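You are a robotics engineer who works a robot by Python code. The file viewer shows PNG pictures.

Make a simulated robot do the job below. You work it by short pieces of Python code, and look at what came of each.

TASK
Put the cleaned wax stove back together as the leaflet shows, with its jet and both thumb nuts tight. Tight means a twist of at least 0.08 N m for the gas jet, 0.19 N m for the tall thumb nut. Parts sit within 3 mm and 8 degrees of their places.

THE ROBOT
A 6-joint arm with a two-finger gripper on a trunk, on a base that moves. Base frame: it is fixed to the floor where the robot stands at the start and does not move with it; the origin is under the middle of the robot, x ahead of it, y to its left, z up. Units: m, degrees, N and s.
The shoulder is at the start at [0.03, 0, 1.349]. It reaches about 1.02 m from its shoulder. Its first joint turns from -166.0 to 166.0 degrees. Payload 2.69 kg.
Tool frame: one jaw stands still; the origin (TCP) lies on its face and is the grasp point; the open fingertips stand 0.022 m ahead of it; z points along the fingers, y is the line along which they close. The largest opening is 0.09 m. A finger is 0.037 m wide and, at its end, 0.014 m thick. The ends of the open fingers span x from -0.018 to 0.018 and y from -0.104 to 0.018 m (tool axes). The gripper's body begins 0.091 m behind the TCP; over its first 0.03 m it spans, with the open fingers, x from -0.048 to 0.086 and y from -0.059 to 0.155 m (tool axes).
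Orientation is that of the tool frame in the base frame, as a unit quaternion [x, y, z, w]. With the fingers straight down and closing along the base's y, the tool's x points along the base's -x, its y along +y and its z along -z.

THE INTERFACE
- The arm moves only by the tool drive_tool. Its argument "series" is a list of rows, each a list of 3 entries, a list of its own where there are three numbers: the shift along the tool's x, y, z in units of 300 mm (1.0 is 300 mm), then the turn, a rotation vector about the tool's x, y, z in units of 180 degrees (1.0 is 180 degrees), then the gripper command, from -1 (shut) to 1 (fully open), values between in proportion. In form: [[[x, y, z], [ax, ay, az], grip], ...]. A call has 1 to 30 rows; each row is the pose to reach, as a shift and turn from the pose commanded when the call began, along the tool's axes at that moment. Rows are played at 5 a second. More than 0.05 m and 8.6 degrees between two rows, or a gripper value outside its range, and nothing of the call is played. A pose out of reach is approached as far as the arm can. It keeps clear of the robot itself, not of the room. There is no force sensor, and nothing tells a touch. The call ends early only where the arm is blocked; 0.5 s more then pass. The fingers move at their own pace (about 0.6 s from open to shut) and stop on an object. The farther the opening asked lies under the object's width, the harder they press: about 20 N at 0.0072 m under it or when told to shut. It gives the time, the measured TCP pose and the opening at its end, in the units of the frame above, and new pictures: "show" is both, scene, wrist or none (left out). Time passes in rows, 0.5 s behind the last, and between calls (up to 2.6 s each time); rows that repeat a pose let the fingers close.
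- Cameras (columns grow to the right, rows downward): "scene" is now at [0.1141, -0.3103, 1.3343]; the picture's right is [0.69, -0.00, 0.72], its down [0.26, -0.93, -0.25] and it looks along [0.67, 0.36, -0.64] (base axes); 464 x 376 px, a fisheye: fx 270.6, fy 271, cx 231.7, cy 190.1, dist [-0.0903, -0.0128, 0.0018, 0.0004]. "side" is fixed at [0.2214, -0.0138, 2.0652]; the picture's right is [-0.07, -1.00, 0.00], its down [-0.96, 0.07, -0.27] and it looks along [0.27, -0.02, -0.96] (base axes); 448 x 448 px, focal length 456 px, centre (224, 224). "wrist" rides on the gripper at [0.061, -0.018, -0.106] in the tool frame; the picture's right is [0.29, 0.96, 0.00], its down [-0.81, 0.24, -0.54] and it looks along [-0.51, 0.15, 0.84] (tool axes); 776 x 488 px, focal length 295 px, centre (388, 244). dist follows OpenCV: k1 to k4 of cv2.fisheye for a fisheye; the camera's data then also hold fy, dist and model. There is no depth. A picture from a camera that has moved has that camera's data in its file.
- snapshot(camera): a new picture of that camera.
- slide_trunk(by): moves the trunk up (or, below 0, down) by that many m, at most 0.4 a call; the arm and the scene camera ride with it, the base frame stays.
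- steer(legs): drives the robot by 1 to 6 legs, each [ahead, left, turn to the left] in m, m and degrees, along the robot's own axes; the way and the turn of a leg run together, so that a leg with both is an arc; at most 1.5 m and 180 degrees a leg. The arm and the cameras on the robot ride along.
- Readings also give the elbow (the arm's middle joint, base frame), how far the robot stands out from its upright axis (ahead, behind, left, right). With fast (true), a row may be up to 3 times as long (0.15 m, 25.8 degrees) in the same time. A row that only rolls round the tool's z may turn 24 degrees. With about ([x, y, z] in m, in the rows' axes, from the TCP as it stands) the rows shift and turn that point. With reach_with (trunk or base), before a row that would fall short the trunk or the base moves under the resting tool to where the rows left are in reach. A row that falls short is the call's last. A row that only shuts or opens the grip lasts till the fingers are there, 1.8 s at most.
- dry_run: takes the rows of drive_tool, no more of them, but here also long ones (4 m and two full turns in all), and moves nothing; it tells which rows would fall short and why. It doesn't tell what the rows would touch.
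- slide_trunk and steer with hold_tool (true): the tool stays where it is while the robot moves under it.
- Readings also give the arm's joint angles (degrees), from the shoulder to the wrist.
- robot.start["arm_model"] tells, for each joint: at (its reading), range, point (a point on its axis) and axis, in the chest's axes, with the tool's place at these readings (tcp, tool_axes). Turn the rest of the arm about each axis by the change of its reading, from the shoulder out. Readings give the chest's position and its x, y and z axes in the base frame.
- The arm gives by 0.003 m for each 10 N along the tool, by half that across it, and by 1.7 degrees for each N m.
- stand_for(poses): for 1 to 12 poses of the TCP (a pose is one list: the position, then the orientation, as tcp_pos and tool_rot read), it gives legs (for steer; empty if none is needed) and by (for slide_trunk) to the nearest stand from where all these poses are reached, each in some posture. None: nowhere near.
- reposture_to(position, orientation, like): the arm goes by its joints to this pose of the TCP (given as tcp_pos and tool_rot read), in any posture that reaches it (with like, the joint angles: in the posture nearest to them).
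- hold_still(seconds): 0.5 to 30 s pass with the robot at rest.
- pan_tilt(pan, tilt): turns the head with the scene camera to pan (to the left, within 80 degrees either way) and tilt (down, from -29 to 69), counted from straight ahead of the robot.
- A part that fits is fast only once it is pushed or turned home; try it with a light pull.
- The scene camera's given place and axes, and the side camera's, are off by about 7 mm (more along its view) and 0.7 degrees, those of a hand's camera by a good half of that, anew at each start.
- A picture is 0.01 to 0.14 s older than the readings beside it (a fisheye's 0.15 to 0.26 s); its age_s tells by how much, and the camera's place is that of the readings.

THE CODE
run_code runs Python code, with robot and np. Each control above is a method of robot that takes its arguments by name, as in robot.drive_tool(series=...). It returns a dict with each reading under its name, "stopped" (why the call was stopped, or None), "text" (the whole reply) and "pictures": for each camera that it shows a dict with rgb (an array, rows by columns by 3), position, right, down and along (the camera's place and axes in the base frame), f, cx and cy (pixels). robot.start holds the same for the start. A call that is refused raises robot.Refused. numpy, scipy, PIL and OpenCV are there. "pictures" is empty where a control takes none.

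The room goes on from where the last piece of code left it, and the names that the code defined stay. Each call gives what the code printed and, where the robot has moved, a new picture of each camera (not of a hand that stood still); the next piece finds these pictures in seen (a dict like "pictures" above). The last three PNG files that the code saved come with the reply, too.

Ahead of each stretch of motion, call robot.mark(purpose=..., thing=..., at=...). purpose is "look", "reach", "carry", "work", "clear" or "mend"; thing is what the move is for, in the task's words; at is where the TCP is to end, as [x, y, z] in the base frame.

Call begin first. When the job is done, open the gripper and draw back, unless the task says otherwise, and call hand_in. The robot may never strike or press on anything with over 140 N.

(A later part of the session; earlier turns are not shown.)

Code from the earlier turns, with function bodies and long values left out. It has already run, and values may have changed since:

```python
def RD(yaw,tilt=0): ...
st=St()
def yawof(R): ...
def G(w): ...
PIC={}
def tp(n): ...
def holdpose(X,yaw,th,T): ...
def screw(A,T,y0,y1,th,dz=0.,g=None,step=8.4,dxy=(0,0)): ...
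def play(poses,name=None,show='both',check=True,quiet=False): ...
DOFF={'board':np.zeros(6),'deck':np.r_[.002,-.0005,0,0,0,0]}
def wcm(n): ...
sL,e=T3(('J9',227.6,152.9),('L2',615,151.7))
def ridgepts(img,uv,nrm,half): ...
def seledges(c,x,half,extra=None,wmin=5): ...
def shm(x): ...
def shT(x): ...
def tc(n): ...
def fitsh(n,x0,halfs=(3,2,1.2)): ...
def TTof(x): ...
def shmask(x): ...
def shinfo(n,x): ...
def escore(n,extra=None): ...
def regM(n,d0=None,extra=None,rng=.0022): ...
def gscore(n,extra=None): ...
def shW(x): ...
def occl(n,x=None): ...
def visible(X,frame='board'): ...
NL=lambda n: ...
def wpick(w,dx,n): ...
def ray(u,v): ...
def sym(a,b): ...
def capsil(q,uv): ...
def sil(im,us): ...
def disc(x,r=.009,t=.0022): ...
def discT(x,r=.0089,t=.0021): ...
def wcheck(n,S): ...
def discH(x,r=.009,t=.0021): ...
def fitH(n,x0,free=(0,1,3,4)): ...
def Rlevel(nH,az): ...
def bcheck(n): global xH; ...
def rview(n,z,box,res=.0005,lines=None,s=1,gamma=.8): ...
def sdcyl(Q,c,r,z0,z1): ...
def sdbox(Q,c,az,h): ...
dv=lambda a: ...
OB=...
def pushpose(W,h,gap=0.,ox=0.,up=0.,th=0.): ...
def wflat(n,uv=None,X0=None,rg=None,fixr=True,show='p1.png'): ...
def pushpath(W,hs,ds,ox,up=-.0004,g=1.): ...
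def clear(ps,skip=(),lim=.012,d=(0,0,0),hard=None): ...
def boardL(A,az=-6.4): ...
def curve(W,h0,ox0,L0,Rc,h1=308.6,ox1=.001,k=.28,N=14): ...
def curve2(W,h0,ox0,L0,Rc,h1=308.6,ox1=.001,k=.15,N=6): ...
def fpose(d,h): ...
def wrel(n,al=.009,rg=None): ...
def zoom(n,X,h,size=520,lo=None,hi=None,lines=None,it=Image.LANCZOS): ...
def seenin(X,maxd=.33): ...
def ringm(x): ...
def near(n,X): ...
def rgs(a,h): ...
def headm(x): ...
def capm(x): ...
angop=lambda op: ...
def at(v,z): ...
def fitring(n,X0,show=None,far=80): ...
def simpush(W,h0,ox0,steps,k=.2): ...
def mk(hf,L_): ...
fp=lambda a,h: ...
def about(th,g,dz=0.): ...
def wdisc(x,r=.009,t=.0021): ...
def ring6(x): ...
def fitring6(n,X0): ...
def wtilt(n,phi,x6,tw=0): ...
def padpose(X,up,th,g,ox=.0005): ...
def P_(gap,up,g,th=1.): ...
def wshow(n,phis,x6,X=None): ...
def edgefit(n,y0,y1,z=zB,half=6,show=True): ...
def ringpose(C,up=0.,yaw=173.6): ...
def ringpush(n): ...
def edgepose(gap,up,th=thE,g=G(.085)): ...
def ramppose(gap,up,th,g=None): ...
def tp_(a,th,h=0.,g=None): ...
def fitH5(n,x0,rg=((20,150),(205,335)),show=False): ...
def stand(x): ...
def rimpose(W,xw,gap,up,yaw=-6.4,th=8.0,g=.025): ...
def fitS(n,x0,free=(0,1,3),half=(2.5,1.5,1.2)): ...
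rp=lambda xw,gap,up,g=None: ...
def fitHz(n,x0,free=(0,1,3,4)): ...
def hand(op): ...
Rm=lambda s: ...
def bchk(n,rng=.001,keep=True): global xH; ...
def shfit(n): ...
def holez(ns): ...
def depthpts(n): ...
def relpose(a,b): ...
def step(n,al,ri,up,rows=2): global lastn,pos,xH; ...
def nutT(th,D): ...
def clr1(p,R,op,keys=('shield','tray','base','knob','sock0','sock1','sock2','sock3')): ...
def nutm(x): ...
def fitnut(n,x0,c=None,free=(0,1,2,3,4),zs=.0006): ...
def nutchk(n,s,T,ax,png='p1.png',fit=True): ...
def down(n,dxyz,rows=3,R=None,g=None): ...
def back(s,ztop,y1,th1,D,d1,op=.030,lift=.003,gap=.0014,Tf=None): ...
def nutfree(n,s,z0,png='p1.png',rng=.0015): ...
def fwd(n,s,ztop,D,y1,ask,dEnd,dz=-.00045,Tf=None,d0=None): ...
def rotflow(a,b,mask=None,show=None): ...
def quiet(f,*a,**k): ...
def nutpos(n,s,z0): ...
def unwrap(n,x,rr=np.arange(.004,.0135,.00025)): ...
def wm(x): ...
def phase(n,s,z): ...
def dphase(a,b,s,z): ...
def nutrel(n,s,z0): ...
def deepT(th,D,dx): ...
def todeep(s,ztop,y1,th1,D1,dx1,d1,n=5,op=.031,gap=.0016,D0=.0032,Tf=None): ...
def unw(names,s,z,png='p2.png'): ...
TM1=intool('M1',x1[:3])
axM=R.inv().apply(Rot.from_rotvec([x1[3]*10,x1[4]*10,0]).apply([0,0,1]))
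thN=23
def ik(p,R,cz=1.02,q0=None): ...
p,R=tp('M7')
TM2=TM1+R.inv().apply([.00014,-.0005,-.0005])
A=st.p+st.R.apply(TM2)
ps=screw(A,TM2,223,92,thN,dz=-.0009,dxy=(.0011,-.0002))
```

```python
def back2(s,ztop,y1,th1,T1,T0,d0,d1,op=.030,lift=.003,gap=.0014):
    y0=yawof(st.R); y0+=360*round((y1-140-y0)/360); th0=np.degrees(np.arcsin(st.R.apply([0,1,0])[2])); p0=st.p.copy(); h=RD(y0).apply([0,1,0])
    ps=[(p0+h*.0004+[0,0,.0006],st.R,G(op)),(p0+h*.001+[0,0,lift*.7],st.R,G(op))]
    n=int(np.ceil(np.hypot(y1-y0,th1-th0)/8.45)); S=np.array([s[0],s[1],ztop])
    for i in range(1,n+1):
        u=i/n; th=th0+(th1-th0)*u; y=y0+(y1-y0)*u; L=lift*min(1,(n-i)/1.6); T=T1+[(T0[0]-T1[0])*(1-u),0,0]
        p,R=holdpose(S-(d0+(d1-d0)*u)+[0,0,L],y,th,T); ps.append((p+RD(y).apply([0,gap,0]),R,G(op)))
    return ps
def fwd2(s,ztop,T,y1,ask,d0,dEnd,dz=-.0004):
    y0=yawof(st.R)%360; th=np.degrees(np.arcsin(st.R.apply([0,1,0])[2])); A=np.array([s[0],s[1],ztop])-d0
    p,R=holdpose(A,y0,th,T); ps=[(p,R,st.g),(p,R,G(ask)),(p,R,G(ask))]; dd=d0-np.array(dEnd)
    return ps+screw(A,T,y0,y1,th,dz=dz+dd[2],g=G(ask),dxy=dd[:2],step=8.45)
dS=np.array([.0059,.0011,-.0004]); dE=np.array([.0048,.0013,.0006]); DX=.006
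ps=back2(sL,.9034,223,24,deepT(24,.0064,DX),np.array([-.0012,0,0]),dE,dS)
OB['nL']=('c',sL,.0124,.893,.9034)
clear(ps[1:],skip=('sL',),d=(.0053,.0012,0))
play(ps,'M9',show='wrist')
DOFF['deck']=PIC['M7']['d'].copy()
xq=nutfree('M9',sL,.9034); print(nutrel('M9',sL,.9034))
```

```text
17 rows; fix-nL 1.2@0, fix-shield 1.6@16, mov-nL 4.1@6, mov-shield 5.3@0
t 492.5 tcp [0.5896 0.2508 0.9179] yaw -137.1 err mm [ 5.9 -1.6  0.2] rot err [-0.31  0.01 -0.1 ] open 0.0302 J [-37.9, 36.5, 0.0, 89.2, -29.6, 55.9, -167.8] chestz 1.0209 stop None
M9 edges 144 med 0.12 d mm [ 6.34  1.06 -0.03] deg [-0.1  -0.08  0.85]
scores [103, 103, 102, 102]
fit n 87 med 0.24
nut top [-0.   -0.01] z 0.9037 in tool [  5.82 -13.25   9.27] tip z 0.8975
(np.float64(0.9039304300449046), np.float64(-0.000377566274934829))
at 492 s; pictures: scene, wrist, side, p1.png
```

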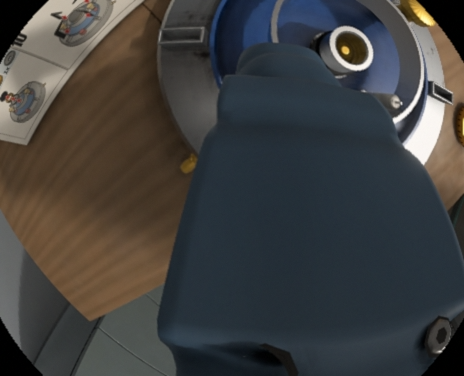

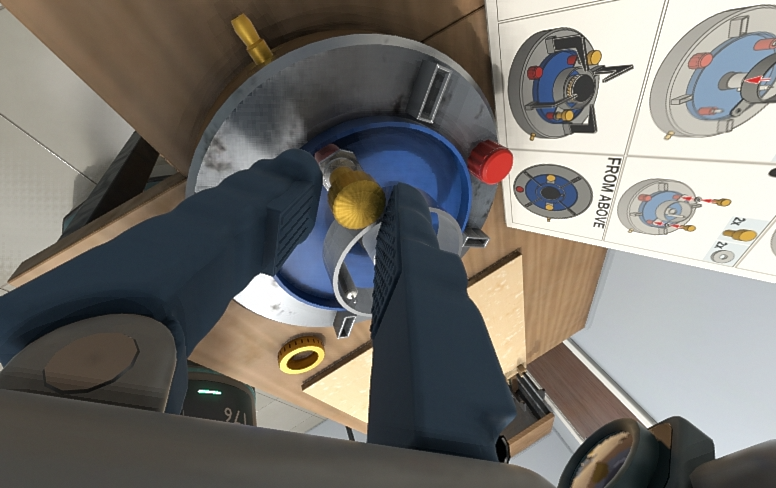

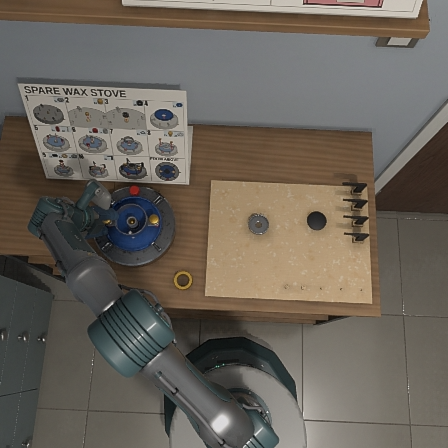

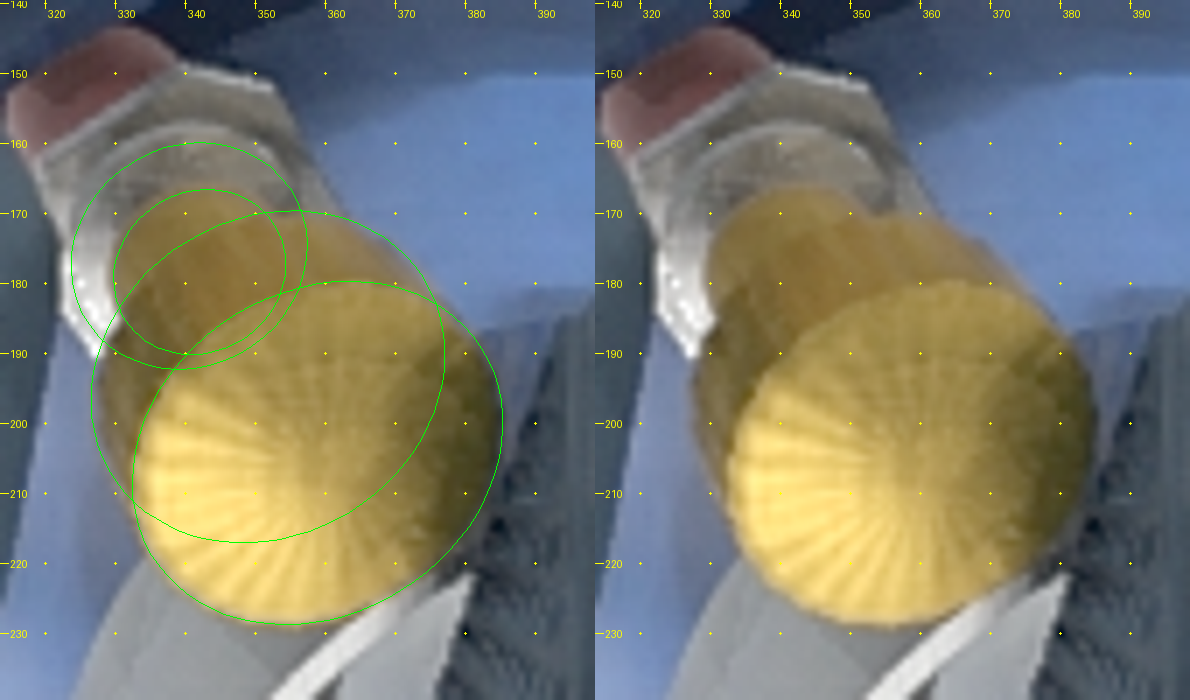

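```python
def stroke(nS,nE,z,D,th,ask=.018,y1=76,png='p1.png'):
    d0=PIC[nS]['d'][:3]*.65+dS*.35
    ps=fwd2(sL,z,deepT(th,D,DX),y1,ask,d0,dE)
    clear(ps[3:],skip=('sL','nL'),d=(.0053,.0012,.0003))
    play(ps,nE,show='wrist'); DOFF['deck']=np.r_[dE,0,0,np.radians(.7)]
    x=nutfree(nE,sL,z-.0004,png); print(nutrel(nE,sL,z)); return x
xq=stroke('M9','M10',.9037,.0068,24)
```

```text
18 rows; fix-shield 1.5@2, mov-shield 3.1@17
t 497.2 tcp [0.5839 0.2677 0.9161] yaw 75.5 err mm [ 5.4 -2.  -0.1] rot err [-0.33  0.15 -0.54] open 0.0239 J [-24.9, 49.6, 0.0, 64.6, 14.8, 85.1, -54.3] chestz 1.0201 stop None
M10 edges 165 med 0.12 d mm [4.84 0.38 0.64] deg [-0.07  0.12  0.37]
scores [121, 120, 120, 81]
fit n 65 med 0.19
nut top [-0.13 -0.12] z 0.9027 in tool [  5.29 -11.63  10.22] tip z 0.8967
(np.float64(0.9033134951068783), np.float64(0.00035719468311387636))
at 497 s; pictures: scene, wrist, side, p1.png
```

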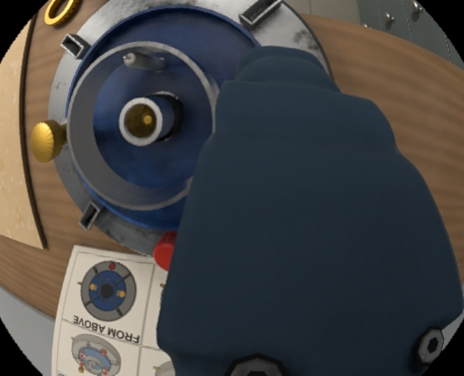

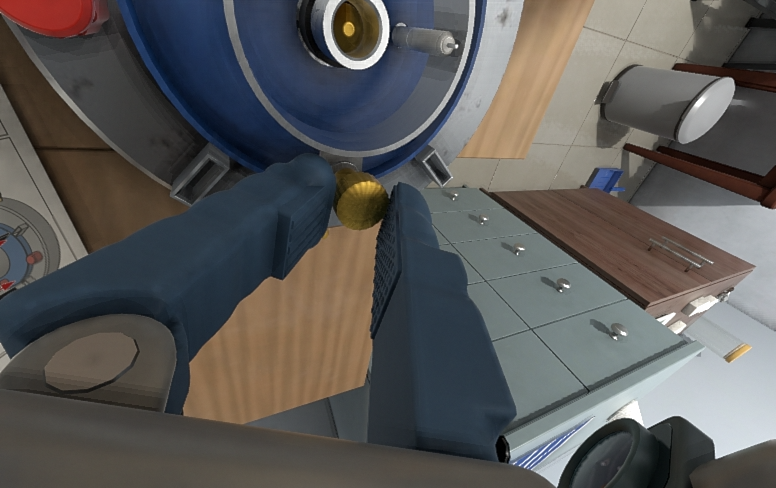

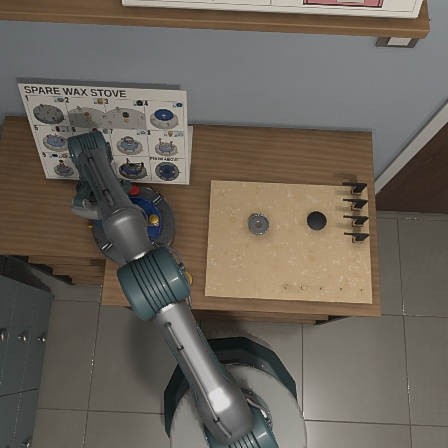

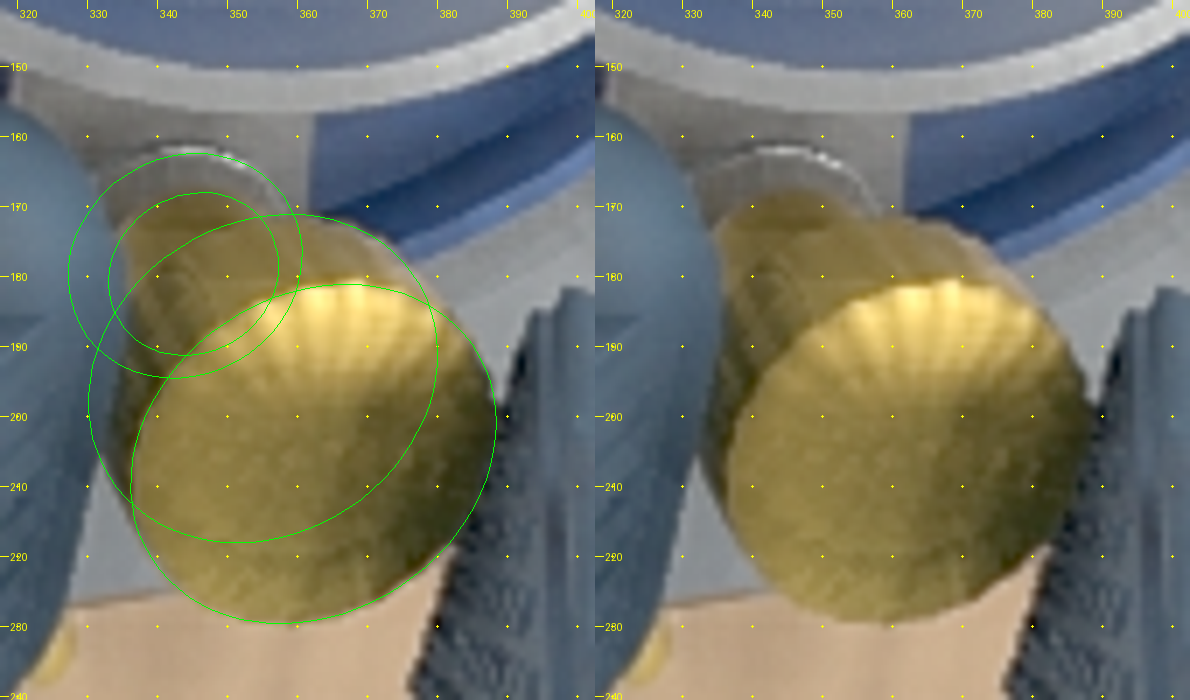

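```python
def cycle(k,z,ask=.018,y1=76):
    "swing back, measure, stroke; z is the nut top expected at the start"
    nS,nE='M%da'%k,'M%db'%k
    D=min(.0066,z-.8963); th=24 if D>.0053 else 26 if D>.0042 else 27
    ps=back2(sL,z,223,th,deepT(th,D-.0004,DX),np.array([DX,0,0]),dE,dS)
    quiet(clear,ps[1:],skip=('sL','nL'),d=(.0053,.0012,0),hard=0.0005)
    play(ps,nS,show='wrist',quiet=True); DOFF['deck']=np.r_[dS,0,0,np.radians(.7)]
    x=nutfree(nS,sL,z,'p1.png'); print('start rel',np.round(nutrel(nS,sL,z),5))
    assert abs(x[2]-z)<.0009 and np.abs(PIC[nS]['d'][:3]-dS).max()<.0025, 'unexpected'
    z=z*.6+x[2]*.4
    x=stroke(nS,nE,z,D,th,ask,y1,'p2.png')
    assert .0226<st.r['opening']<.025, 'opening'
    return z-.00044
zc=.9032
for k in (3,4): zc=cycle(k,zc); print('-> stroke',k,'done; top',round(zc,4))
```

```text
M3a edges 147 med 0.19 d mm [ 6.63  1.23 -0.72] deg [ 0.12 -0.15  0.49]
scores [104, 104, 104, 103]
fit n 85 med 0.25
nut top [ 0.03 -0.05] z 0.9036 in tool [  5.39 -12.99   8.82] tip z 0.8968
start rel [ 0.9035 -0.0005]
18 rows; fix-shield 1.7@9, mov-shield 3.0@17
t 507.1 tcp [0.5845 0.2686 0.9156] yaw 75.8 err mm [ 5.9 -1.  -0.4] rot err [-0.18  0.21 -0.24] open 0.0243 J [-24.9, 49.6, 0.0, 64.6, 14.9, 85.0, -54.5] chestz 1.0206 stop None
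M3b edges 164 med 0.14 d mm [4.89 1.   0.34] deg [0.02 0.12 0.4 ]
scores [124, 124, 121, 114]
fit n 68 med 0.18
nut top [-0.12 -0.07] z 0.9023 in tool [  5.86 -11.64  10.2 ] tip z 0.8963
(np.float64(0.9027083516736925), np.float64(0.00032330989130846863))
-> stroke 3 done; top 0.9029
M4a edges 149 med 0.10 d mm [ 6.65  0.23 -0.79] deg [-0.07 -0.02  0.69]
scores [111, 111, 111, 111]
fit n 91 med 0.24
nut top [-0.11 -0.09] z 0.9031 in tool [  6.02 -13.76   8.6 ] tip z 0.8965
start rel [ 0.9032 -0.0005]
18 rows; fix-shield 1.4@1, mov-shield 2.9@17
t 517.0 tcp [0.5819 0.2669 0.9161] yaw 75.7 err mm [ 3.3 -2.7  0.4] rot err [-0.06  0.02 -0.35] open 0.0245 J [-24.9, 49.5, 0.0, 65.0, 15.1, 84.7, -54.6] chestz 1.0207 stop None
M4b edges 150 med 0.13 d mm [ 4.61  1.19 -0.35] deg [-0.1   0.16  0.26]
scores [113, 107, 68, 67]
fit n 69 med 0.19
nut top [-0.11 -0.  ] z 0.9021 in tool [  5.88 -11.58   9.28] tip z 0.8952
(np.float64(0.9023062786000778), np.float64(0.0005099636960850404))
-> stroke 4 done; top 0.9026
at 517 s; pictures: scene, wrist, side, p1.png, p2.png
```

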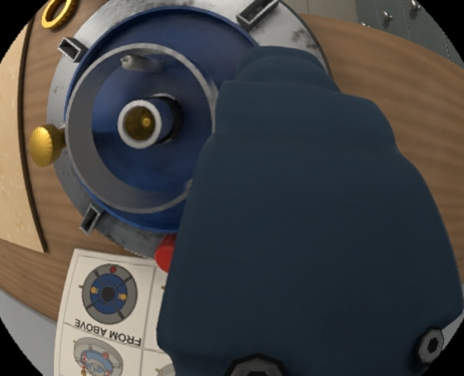

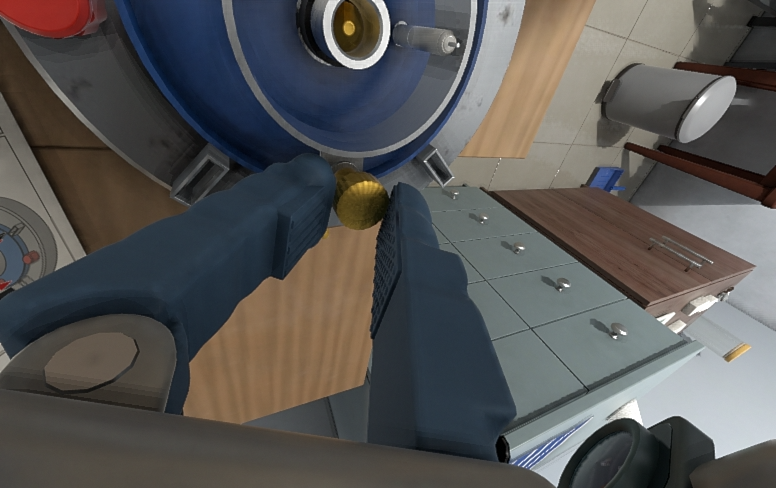

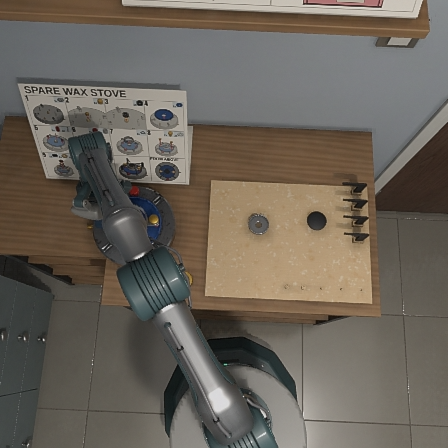

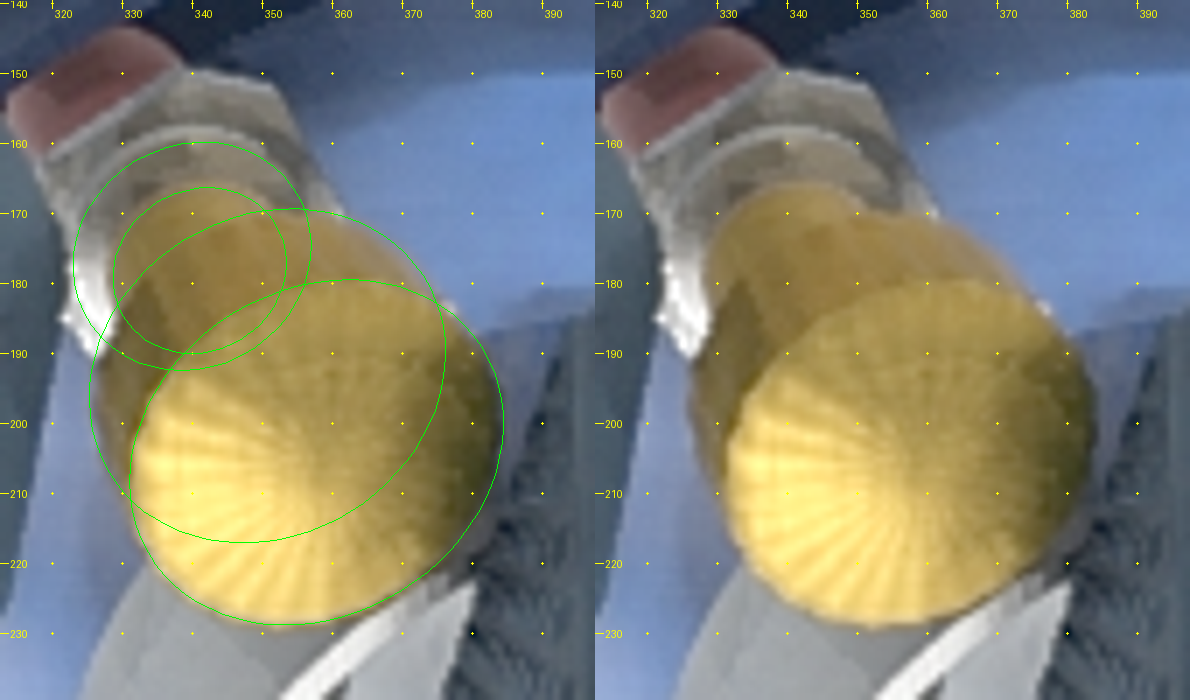

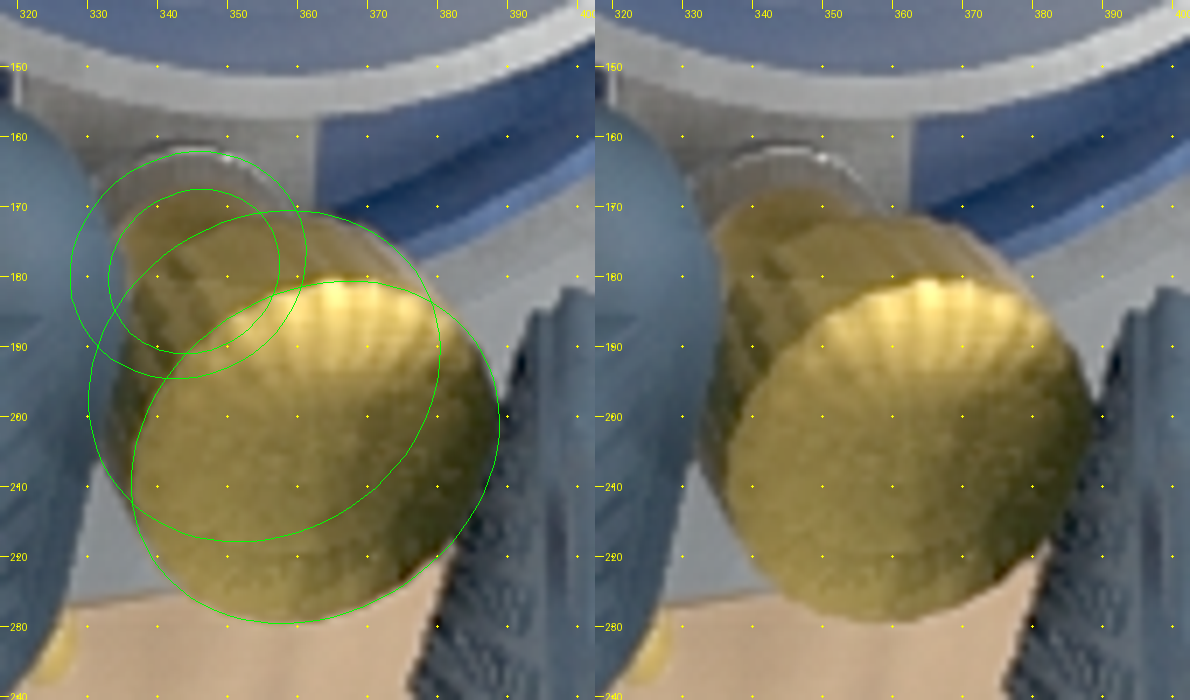

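```python
dS=np.array([.0064,.0009,-.0005]); dE=np.array([.0048,.001,.0003])
def cycle(k,z,ask=.018,y1=76):
    "swing back, measure, stroke; z is the nut top expected at the start"
    nS,nE='M%da'%k,'M%db'%k
    D=max(.0036,min(.0066,z-.8967)); th=24 if D>.0053 else 26 if D>.0042 else 27
    ps=back2(sL,z,223,th,deepT(th,D-.0004,DX),np.array([DX,0,0]),dE,dS)
    quiet(clear,ps[1:],skip=('sL','nL'),d=(.0053,.0012,0),hard=0.0005)
    play(ps,nS,show='wrist',quiet=True); DOFF['deck']=np.r_[dS,0,0,np.radians(.7)]
    x=nutfree(nS,sL,z,'p1.png'); print('start rel',np.round(nutrel(nS,sL,z),5))
    assert abs(x[2]-z)<.001 and np.abs(PIC[nS]['d'][:3]-dS).max()<.0025, 'unexpected'
    z=z*.6+x[2]*.4
    x=stroke(nS,nE,z,D,th,ask,y1,'p2.png')
    assert .0226<st.r['opening']<.025, 'opening'
    return z-.00044
for k in (5,6,7): zc=cycle(k,zc); print('-> stroke',k,'done; top',round(zc,4))
```

```text
M5a edges 152 med 0.17 d mm [ 6.05  0.15 -0.37] deg [-0.01 -0.09  0.48]
scores [108, 107, 107, 106]
fit n 88 med 0.20
nut top [-0.18 -0.07] z 0.9028 in tool [  6.63 -13.27  10.17] tip z 0.8974
start rel [ 0.9029 -0.0006]
18 rows; fix-shield 1.6@1, mov-shield 3.5@17
t 526.4 tcp [0.5842 0.2682 0.9165] yaw 75.8 err mm [ 5.3 -1.7  0.1] rot err [-0.11 -0.05 -0.18] open 0.0238 J [-24.9, 49.5, 0.0, 64.8, 14.9, 84.8, -54.7] chestz 1.0207 stop None
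M5b edges 168 med 0.12 d mm [ 5.22  0.54 -0.19] deg [-0.01  0.11  0.42]
scores [127, 127, 127, 83]
fit n 66 med 0.17
nut top [-0.04 -0.03] z 0.9014 in tool [  5.73 -11.38  11.13] tip z 0.8961
(np.float64(0.9018175817595074), np.float64(0.00035356732472092723))
-> stroke 5 done; top 0.9022
M6a edges 151 med 0.16 d mm [ 6.13  0.24 -0.16] deg [ 0.02 -0.2   0.39]
scores [105, 105, 104, 103]
fit n 89 med 0.22
nut top [-0.24 -0.07] z 0.9023 in tool [  6.44 -13.46  10.82] tip z 0.8976
start rel [ 0.9024 -0.0006]
18 rows; fix-shield 1.5@1, mov-shield 3.5@17
t 536.2 tcp [0.5853 0.2687 0.9155] yaw 75.8 err mm [ 6.3 -1.1 -0.8] rot err [-0.27  0.14 -0.23] open 0.0236 J [-24.9, 49.5, 0.0, 64.7, 14.8, 84.9, -54.5] chestz 1.0207 stop None
M6b edges 169 med 0.14 d mm [ 5.05  0.76 -0.03] deg [-0.08  0.15  0.26]
scores [119, 119, 112, 74]
fit n 65 med 0.18
nut top [-0.03 -0.07] z 0.9011 in tool [  5.9  -11.63  11.46] tip z 0.8962
(np.float64(0.9016125414413733), np.float64(0.00038606498143237437))
-> stroke 6 done; top 0.9018
M7a edges 146 med 0.15 d mm [ 6.22 -0.01 -0.28] deg [-0.01 -0.2   0.41]
scores [101, 101, 100, 100]
fit n 89 med 0.21
nut top [-0.15 -0.05] z 0.9018 in tool [  6.63 -13.47  10.67] tip z 0.8975
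start rel [ 0.9019 -0.0006]
18 rows; fix-shield 1.5@1, mov-shield 3.1@17
t 545.8 tcp [0.586  0.2682 0.9152] yaw 75.8 err mm [ 6.3 -1.5 -0.7] rot err [-0.09  0.2  -0.23] open 0.0237 J [-24.5, 50.9, 0.0, 62.6, 15.9, 87.5, -54.9] chestz 1.0207 stop None
M7b edges 166 med 0.14 d mm [5.06 0.37 0.49] deg [-0.03  0.11  0.43]
scores [119, 119, 115, 108]
fit n 68 med 0.17
nut top [-0.09 -0.11] z 0.9007 in tool [  5.6  -11.51  11.87] tip z 0.8967
(np.float64(0.9011198799295915), np.float64(0.0002564497897301329))
-> stroke 7 done; top 0.9014
at 546 s; pictures: scene, wrist, side, p1.png, p2.png
```

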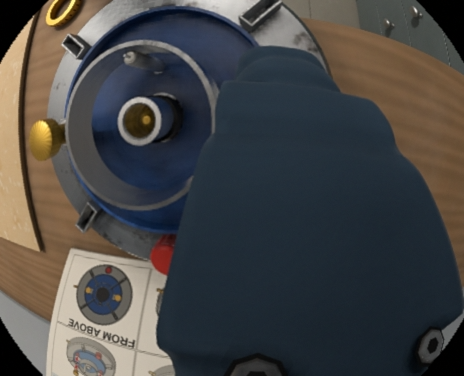

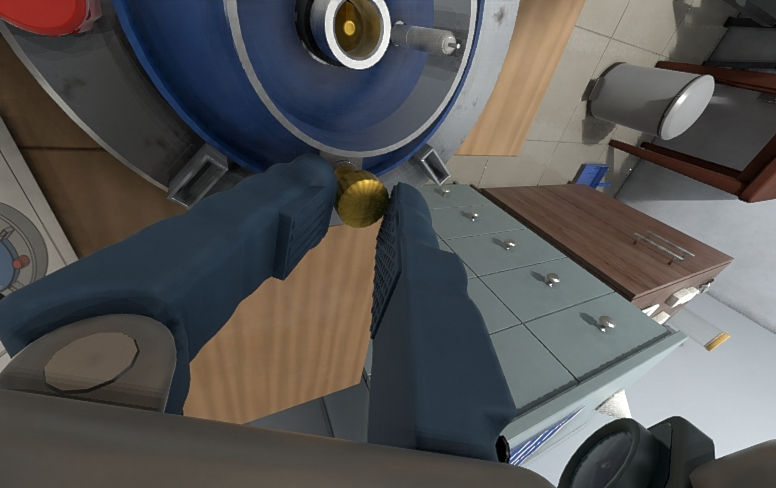

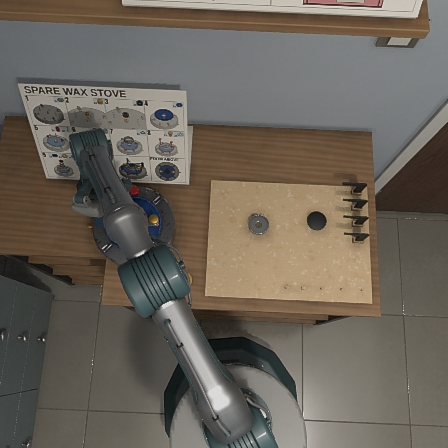

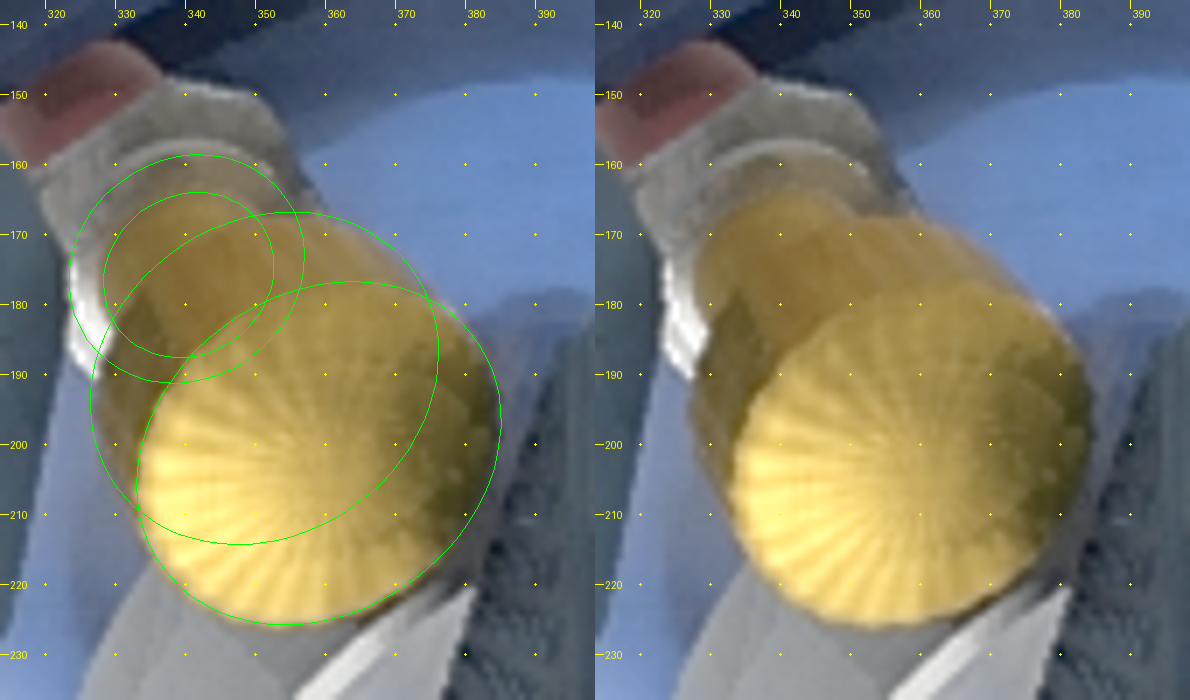

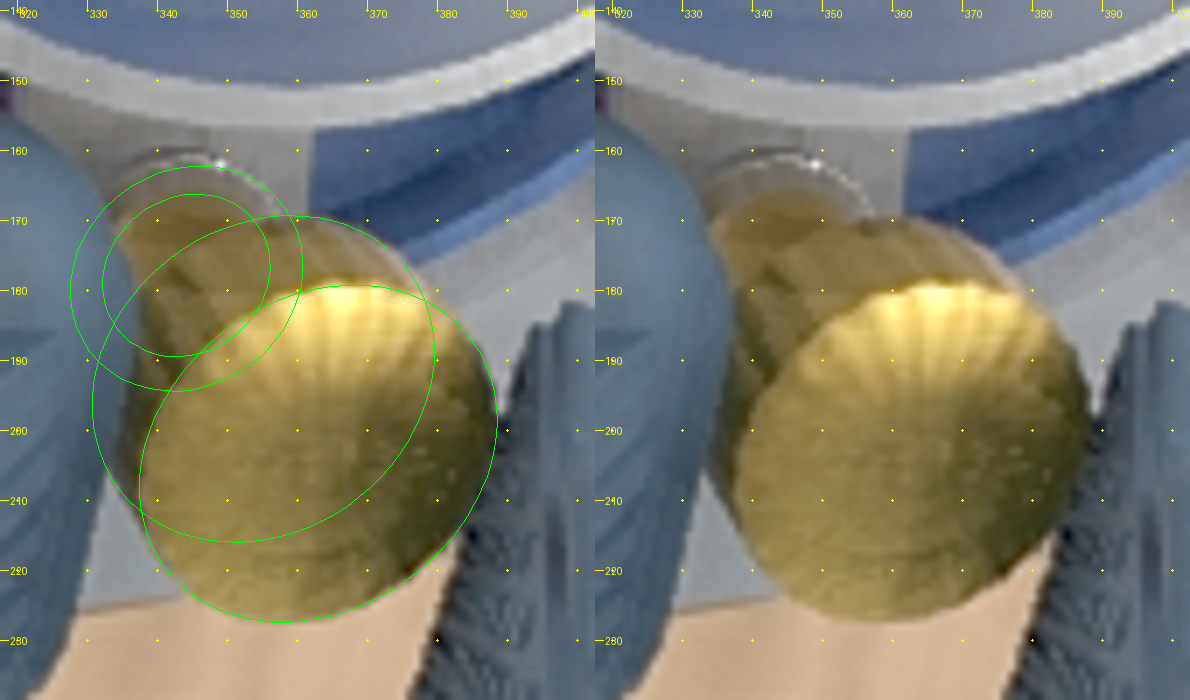

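```python
def cycle(k,z,ask=.017,y1=75,y0=223):
    nS,nE='M%da'%k,'M%db'%k
    D=max(.0039,min(.0066,z-.8964)); th=24 if D>.0053 else 26 if D>.0044 else 27
    ps=back2(sL,z,y0,th,deepT(th,D-.0004,DX),np.array([DX,0,0]),dE,dS)
    quiet(clear,ps[1:],skip=('sL','nL'),d=(.0053,.0012,0),hard=0.0003)
    play(ps,nS,show='wrist',quiet=True); DOFF['deck']=np.r_[dS,0,0,np.radians(.55)]
    x=nutfree(nS,sL,z,'p1.png'); print('start rel',np.round(nutrel(nS,sL,z),5))
    assert abs(x[2]-z)<.001 and np.abs(PIC[nS]['d'][:3]-dS).max()<.0025, 'unexpected'
    z=z*.6+x[2]*.4
    x=stroke(nS,nE,z,D,th,ask,y1,'p2.png')
    assert .0226<st.r['opening']<.025, 'opening'
    return z-.00044
dS=np.array([.0062,.0004,-.0003]); dE=np.array([.005,.0007,.0004]); zc=.9012
for k in (8,9,10): zc=cycle(k,zc,ask=.017 if k<10 else .015); print('-> stroke',k,'done; top',round(zc,4))
for k in range(4,11): print(k,dphase('M%db'%(k-1),'M%db'%k,sL,.9012),dphase('M%da'%(k-1),'M%da'%k,sL,.9018))
```

```text
M8a edges 148 med 0.11 d mm [ 6.46 -0.41 -0.52] deg [-0.12 -0.07  0.39]
scores [108, 108, 108, 107]
fit n 87 med 0.23
nut top [-0.14 -0.06] z 0.9019 in tool [  6.28 -13.11   9.84] tip z 0.8968
start rel [ 0.9017 -0.0006]
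18 rows; fix-shield 1.5@1, mov-shield 3.0@17
t 555.4 tcp [0.5855 0.2674 0.9159] yaw 74.6 err mm [ 5.7 -2.6  0.1] rot err [-0.2   0.1  -0.39] open 0.0232 J [-24.4, 50.7, 0.0, 63.0, 16.3, 86.9, -53.9] chestz 1.0202 stop None
M8b edges 161 med 0.14 d mm [5.49 0.45 0.53] deg [-0.07  0.17  0.22]
scores [117, 111, 109, 109]
fit n 66 med 0.18
nut top [-0.05 -0.06] z 0.9003 in tool [  5.94 -11.45  12.27] tip z 0.8966
(np.float64(0.9007674272166925), np.float64(0.00041055834660324295))
-> stroke 8 done; top 0.901
M9a edges 149 med 0.11 d mm [ 7.23  0.01 -0.95] deg [-0.01 -0.16  0.46]
scores [111, 110, 110, 109]
fit n 88 med 0.25
nut top [ 0.13 -0.06] z 0.9013 in tool [  5.6  -13.18  10.07] tip z 0.8963
start rel [ 0.9011 -0.0004]
18 rows; fix-shield 1.6@1, mov-shield 2.9@17
t 565.2 tcp [0.5848 0.2687 0.916 ] yaw 74.6 err mm [ 5.  -1.3  0.4] rot err [-0.2   0.1  -0.39] open 0.023 J [-24.4, 50.6, 0.0, 63.2, 16.2, 86.8, -53.9] chestz 1.0193 stop None
M9b edges 127 med 0.10 d mm [4.18 0.54 0.35] deg [-0.08  0.01  0.72]
scores [97, 95, 94, 93]
fit n 64 med 0.28
nut top [-0.5  -0.36] z 0.9006 in tool [  6.16 -11.86  11.38] tip z 0.8962
(np.float64(0.9011945736988777), np.float64(0.0011867796933069461))
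-> stroke 9 done; top 0.9007
M10a edges 148 med 0.15 d mm [ 7.9  -0.38 -0.75] deg [ 0.07 -0.17  0.28]
scores [108, 108, 107, 107]
fit n 87 med 0.19
nut top [-0.18 -0.06] z 0.9005 in tool [  5.11 -14.16  10.29] tip z 0.8965
start rel [ 0.9009 -0.0005]
18 rows; fix-shield 1.3@1, mov-shield 3.0@17
t 574.9 tcp [0.5855 0.268  0.9175] yaw 74.8 err mm [ 5.2 -1.9  2.2] rot err [-0.06 -0.03 -0.19] open 0.0231 J [-24.2, 51.3, 0.0, 62.2, 16.7, 88.0, -54.4] chestz 1.0204 stop None
M10b edges 164 med 0.15 d mm [5.6 0.5 0.8] deg [-0.05  0.17  0.23]
scores [105, 104, 100, 82]
fit n 66 med 0.19
nut top [-0.01 -0.02] z 0.8996 in tool [  5.98 -11.37  12.75] tip z 0.8965
(np.float64(0.9001730238793203), np.float64(0.0004737698515663105))
-> stroke 10 done; top 0.9002
4 (3.96, 0.97) (7.25, 0.95)
5 (6.17, 0.97) (3.9, 0.95)
6 (4.15, 0.96) (5.89, 0.99)
7 (5.2, 0.95) (3.47, 0.98)
8 (2.91, 0.95) (5.6, 0.98)
9 (4.4, 0.97) (1.38, 0.98)
10 (3.38, 0.95) (4.15, 0.96)
at 575 s; pictures: scene, wrist, side, p1.png, p2.png
```

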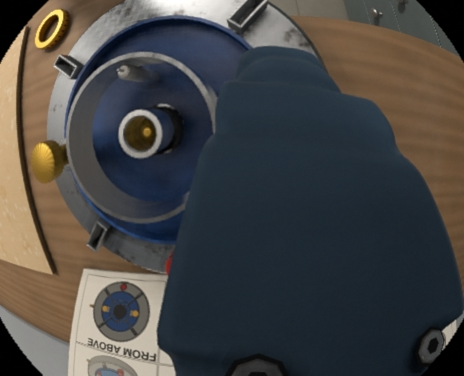

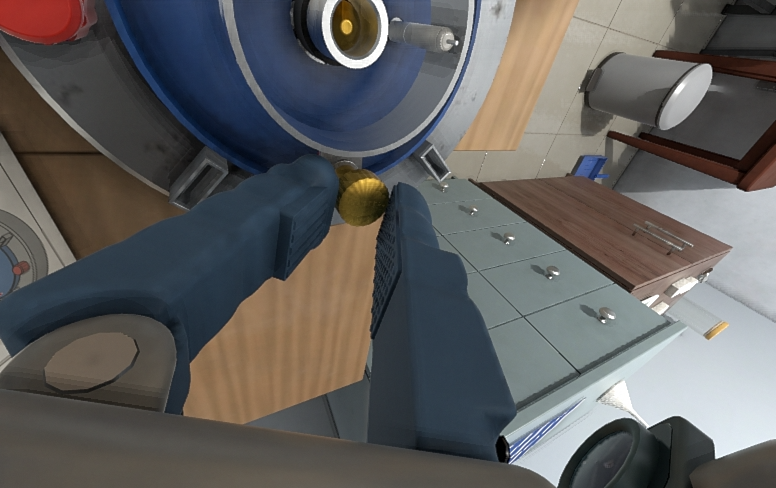

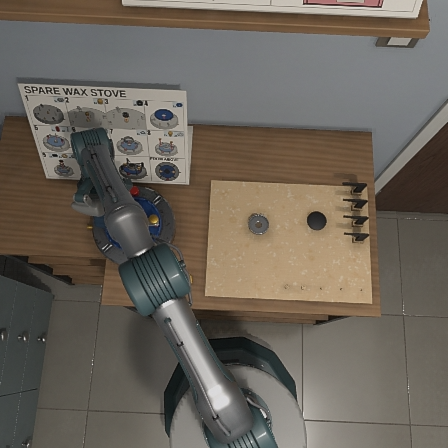

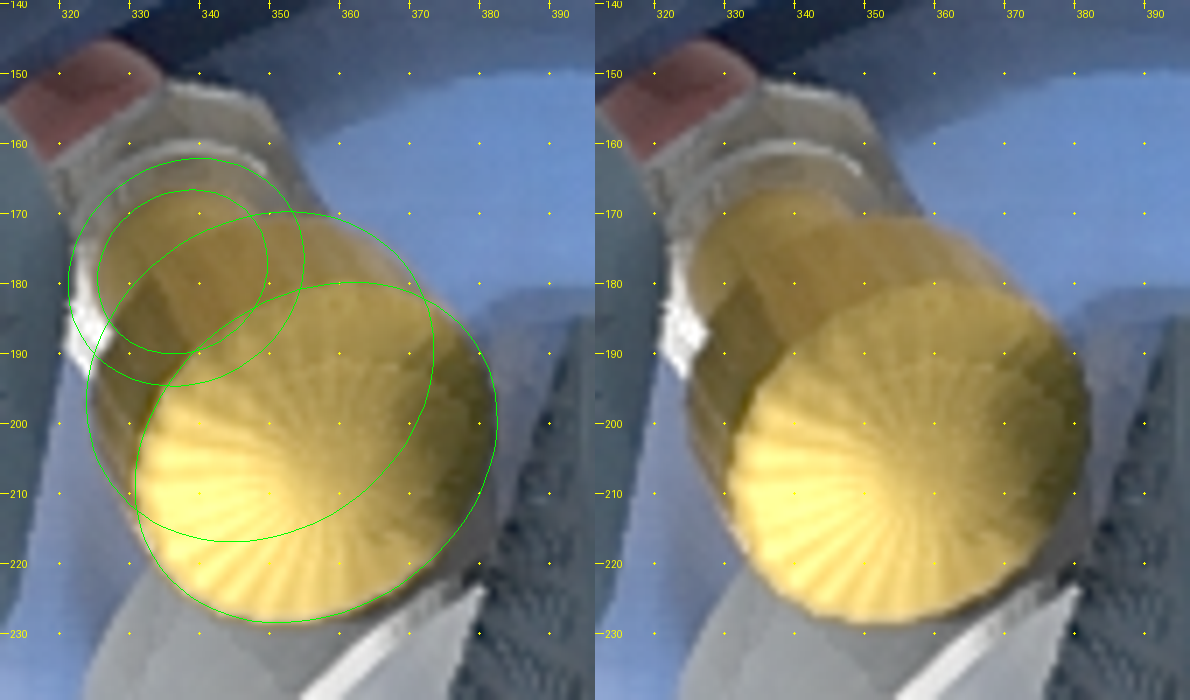

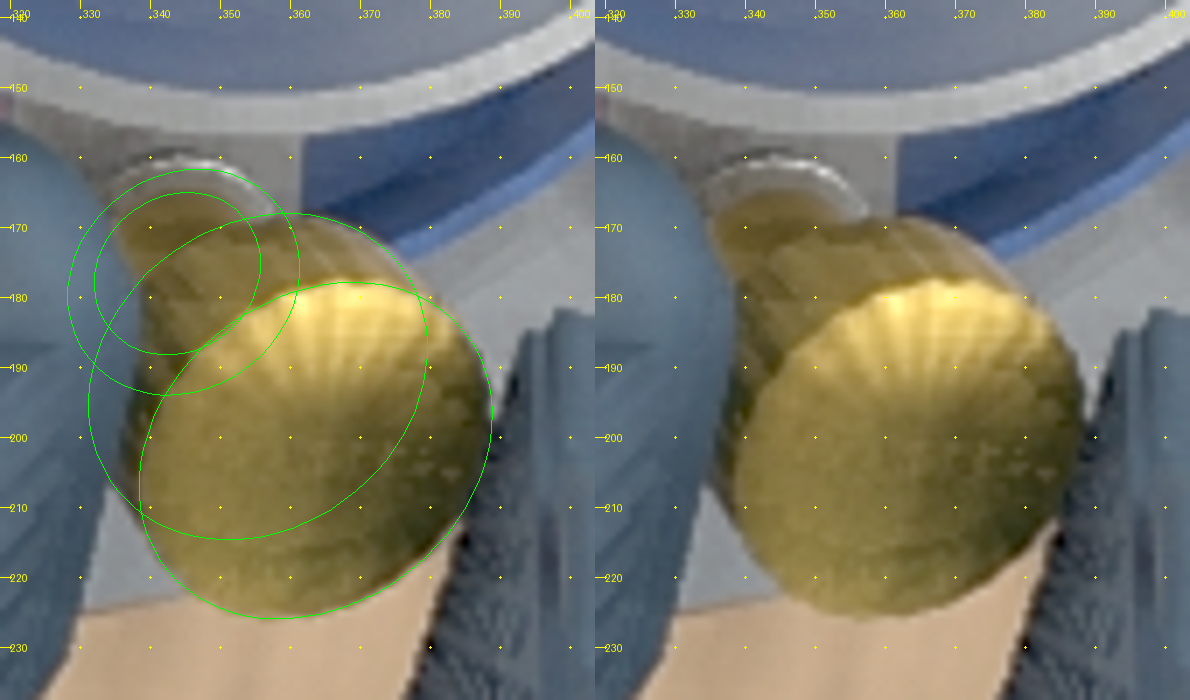

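```python
z=.9000; D=.0040; th=27
dM=np.array([.0062,.0005,0])
y0=yawof(st.R)
def back3(s,ztop,y1,th1,T1,d0,d1,op=.030,lift=.003,gap=.0014):
    y0=yawof(st.R); th0=np.degrees(np.arcsin(st.R.apply([0,1,0])[2])); p0=st.p.copy(); h=RD(y0).apply([0,1,0])
    ps=[(p0+h*.0004+[0,0,.0006],st.R,G(op)),(p0+h*.001+[0,0,lift*.7],st.R,G(op))]
    n=int(np.ceil(np.hypot(y1-y0,th1-th0)/8.45)); S=np.array([s[0],s[1],ztop])
    for i in range(1,n+1):
        u=i/n; th=th0+(th1-th0)*u; y=y0+(y1-y0)*u; L=lift*min(1,(n-i)/1.6)
        p,R=holdpose(S-(d0+(d1-d0)*u)+[0,0,L],y,th,T1); ps.append((p+RD(y).apply([0,gap,0]),R,G(op)))
    return ps
ps=back3(sL,z,172.5,th,deepT(th,D-.0005,DX),dE,dM)
OB['nL']=('c',sL,.0124,.889,.9000)
clear(ps[1:],skip=('sL',),d=(.0055,.0006,0),hard=.0003)
play(ps,'M11a',show='wrist'); DOFF['deck']=np.r_[dM,0,0,np.radians(.45)]
x=nutfree('M11a',sL,z)
assert abs(x[2]-z)<.001 and np.abs(PIC['M11a']['d'][:3]-dM).max()<.0025
ps=fwd2(sL,z,deepT(th,D+.0002,DX),75,.015,PIC['M11a']['d'][:3]*.65+dM*.35,dE,dz=-.0003)
play(ps,'M11b',show='wrist'); DOFF['deck']=PIC['M10b']['d'].copy()
x=nutfree('M11b',sL,z-.0004,'p2.png'); print(nutrel('M11b',sL,z),dphase('M10b','M11b',sL,.8998))
o=rotflow('M10b','M11b')
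```

```text
13 rows; fix-nL 0.9@12, fix-shield 2.6@12, mov-shield 3.3@0, mov-nL 4.8@9
t 578.6 tcp [0.5807 0.2558 0.915 ] yaw 172.2 err mm [ 5.1 -2.1 -1.3] rot err [-0.38 -0.07 -0.26] open 0.03 J [-37.0, 48.3, 0.0, 68.1, -19.3, 83.6, -129.4] chestz 1.0203 stop None
M11a edges 160 med 0.16 d mm [ 6.62 -0.32 -0.87] deg [-0.23 -0.17 -0.05]
scores [117, 116, 115, 115]
fit n 83 med 0.23
nut top [ 0.17 -0.22] z 0.9000 in tool [  5.63 -12.84  10.73] tip z 0.8958
t 582.1 tcp [0.5851 0.2689 0.917 ] yaw 75.2 err mm [ 4.8 -0.9  2.1] rot err [-0.36  0.09  0.22] open 0.0217 J [-24.3, 51.5, 0.0, 61.5, 16.4, 88.5, -54.3] chestz 1.0209 stop None
M11b edges 164 med 0.16 d mm [6.55 0.29 3.27] deg [-0.06  0.11  0.47]
scores [113, 104, 71, 65]
fit n 64 med 0.19
nut top [-0.04 -0.09] z 0.8994 in tool [  6.1  -11.43  15.23] tip z 0.8986
(np.float64(0.9001487359286139), np.float64(0.0003460565046249068)) (-3.3, 0.96)
M10b M11b room 40 med 0.13 mm [ 0.3  -1.4   1.43] deg [ 0.361 -0.291  0.66 ]
M10b M11b deck 59 med 0.25 mm [ 0.51 -0.44  2.78] deg [ 0.361 -0.29   0.511]
at 582 s; pictures: scene, wrist, side, p1.png, p2.png
```

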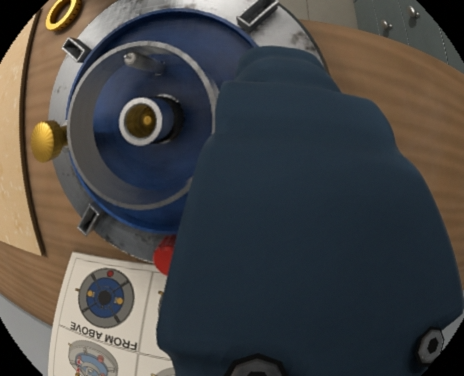

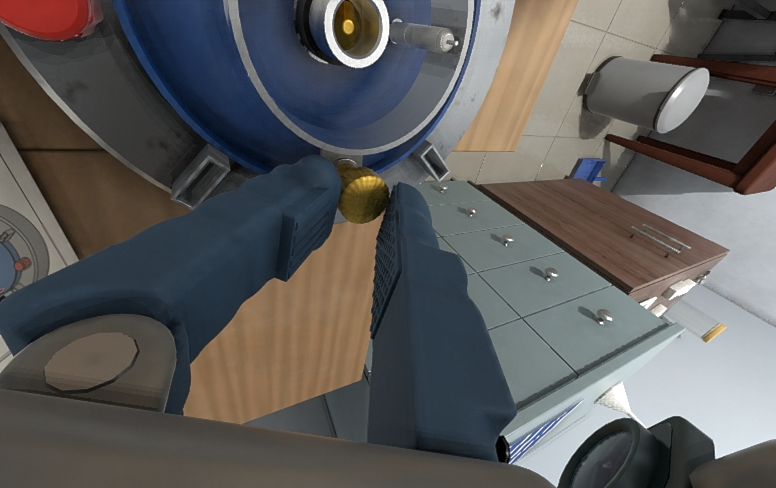

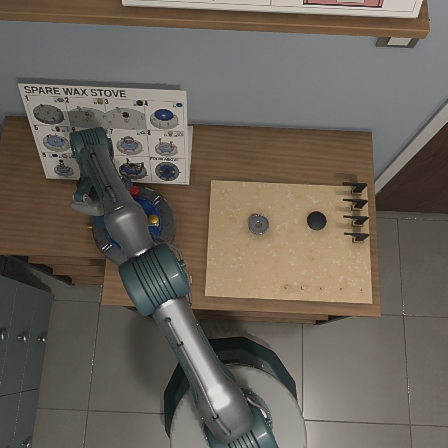

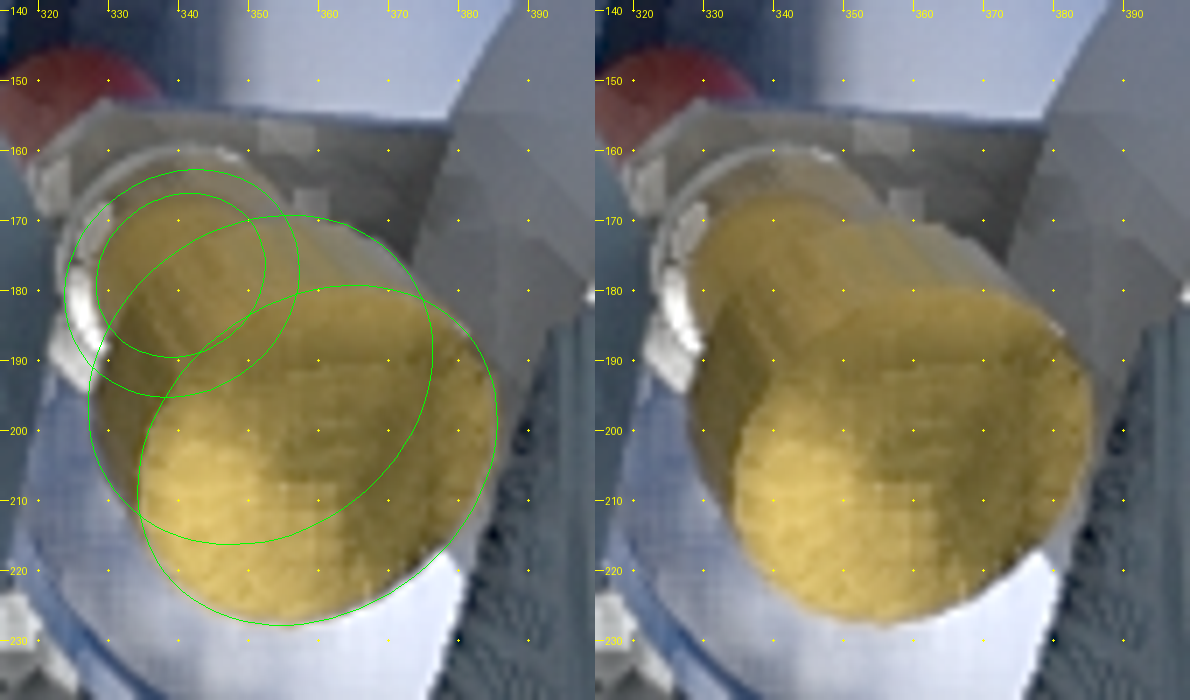

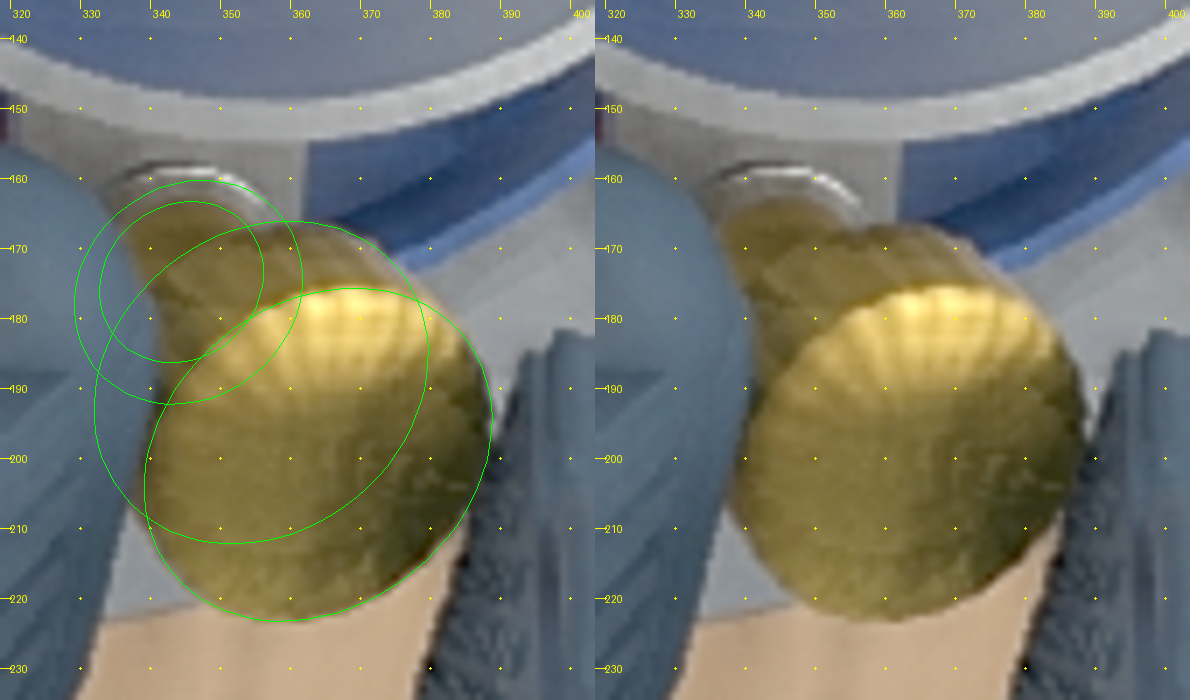

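```python
dd=np.array([.0056,.0004,.0002])
ps=todeep(sL,.8994,111,8,.0143,.008,dd,D0=.003,Tf=lambda th,D,dx:deepT(th,D,max(dx,DX)))
OB['nL']=('c',sL,.0124,.889,.8994)
clear(ps[1:],skip=('sL',),d=dd,hard=0)
play(ps,'M12',show='wrist')
DOFF['deck']=np.r_[dd,0,0,np.radians(.35)]
xq=nutfree('M12',sL,.8994)
```

```text
5 rows; fix-nL 1.2@0, fix-shield 3.9@3, mov-nL 4.4@4, mov-shield 7.9@0
Traceback (most recent call last):
  File "code315", line 5, in <module>
    play(ps,'M12',show='wrist')
    ~~~~^^^^^^^^^^^^^^^^^^^^^^^
  File "code42", line 19, in play
    r=robot.drive_tool(series=rows,**({'show':show} if last and show else {}))
Refused: row 2 steps farther than a row can; nothing moved
at 582 s; pictures: scene, wrist, side
```

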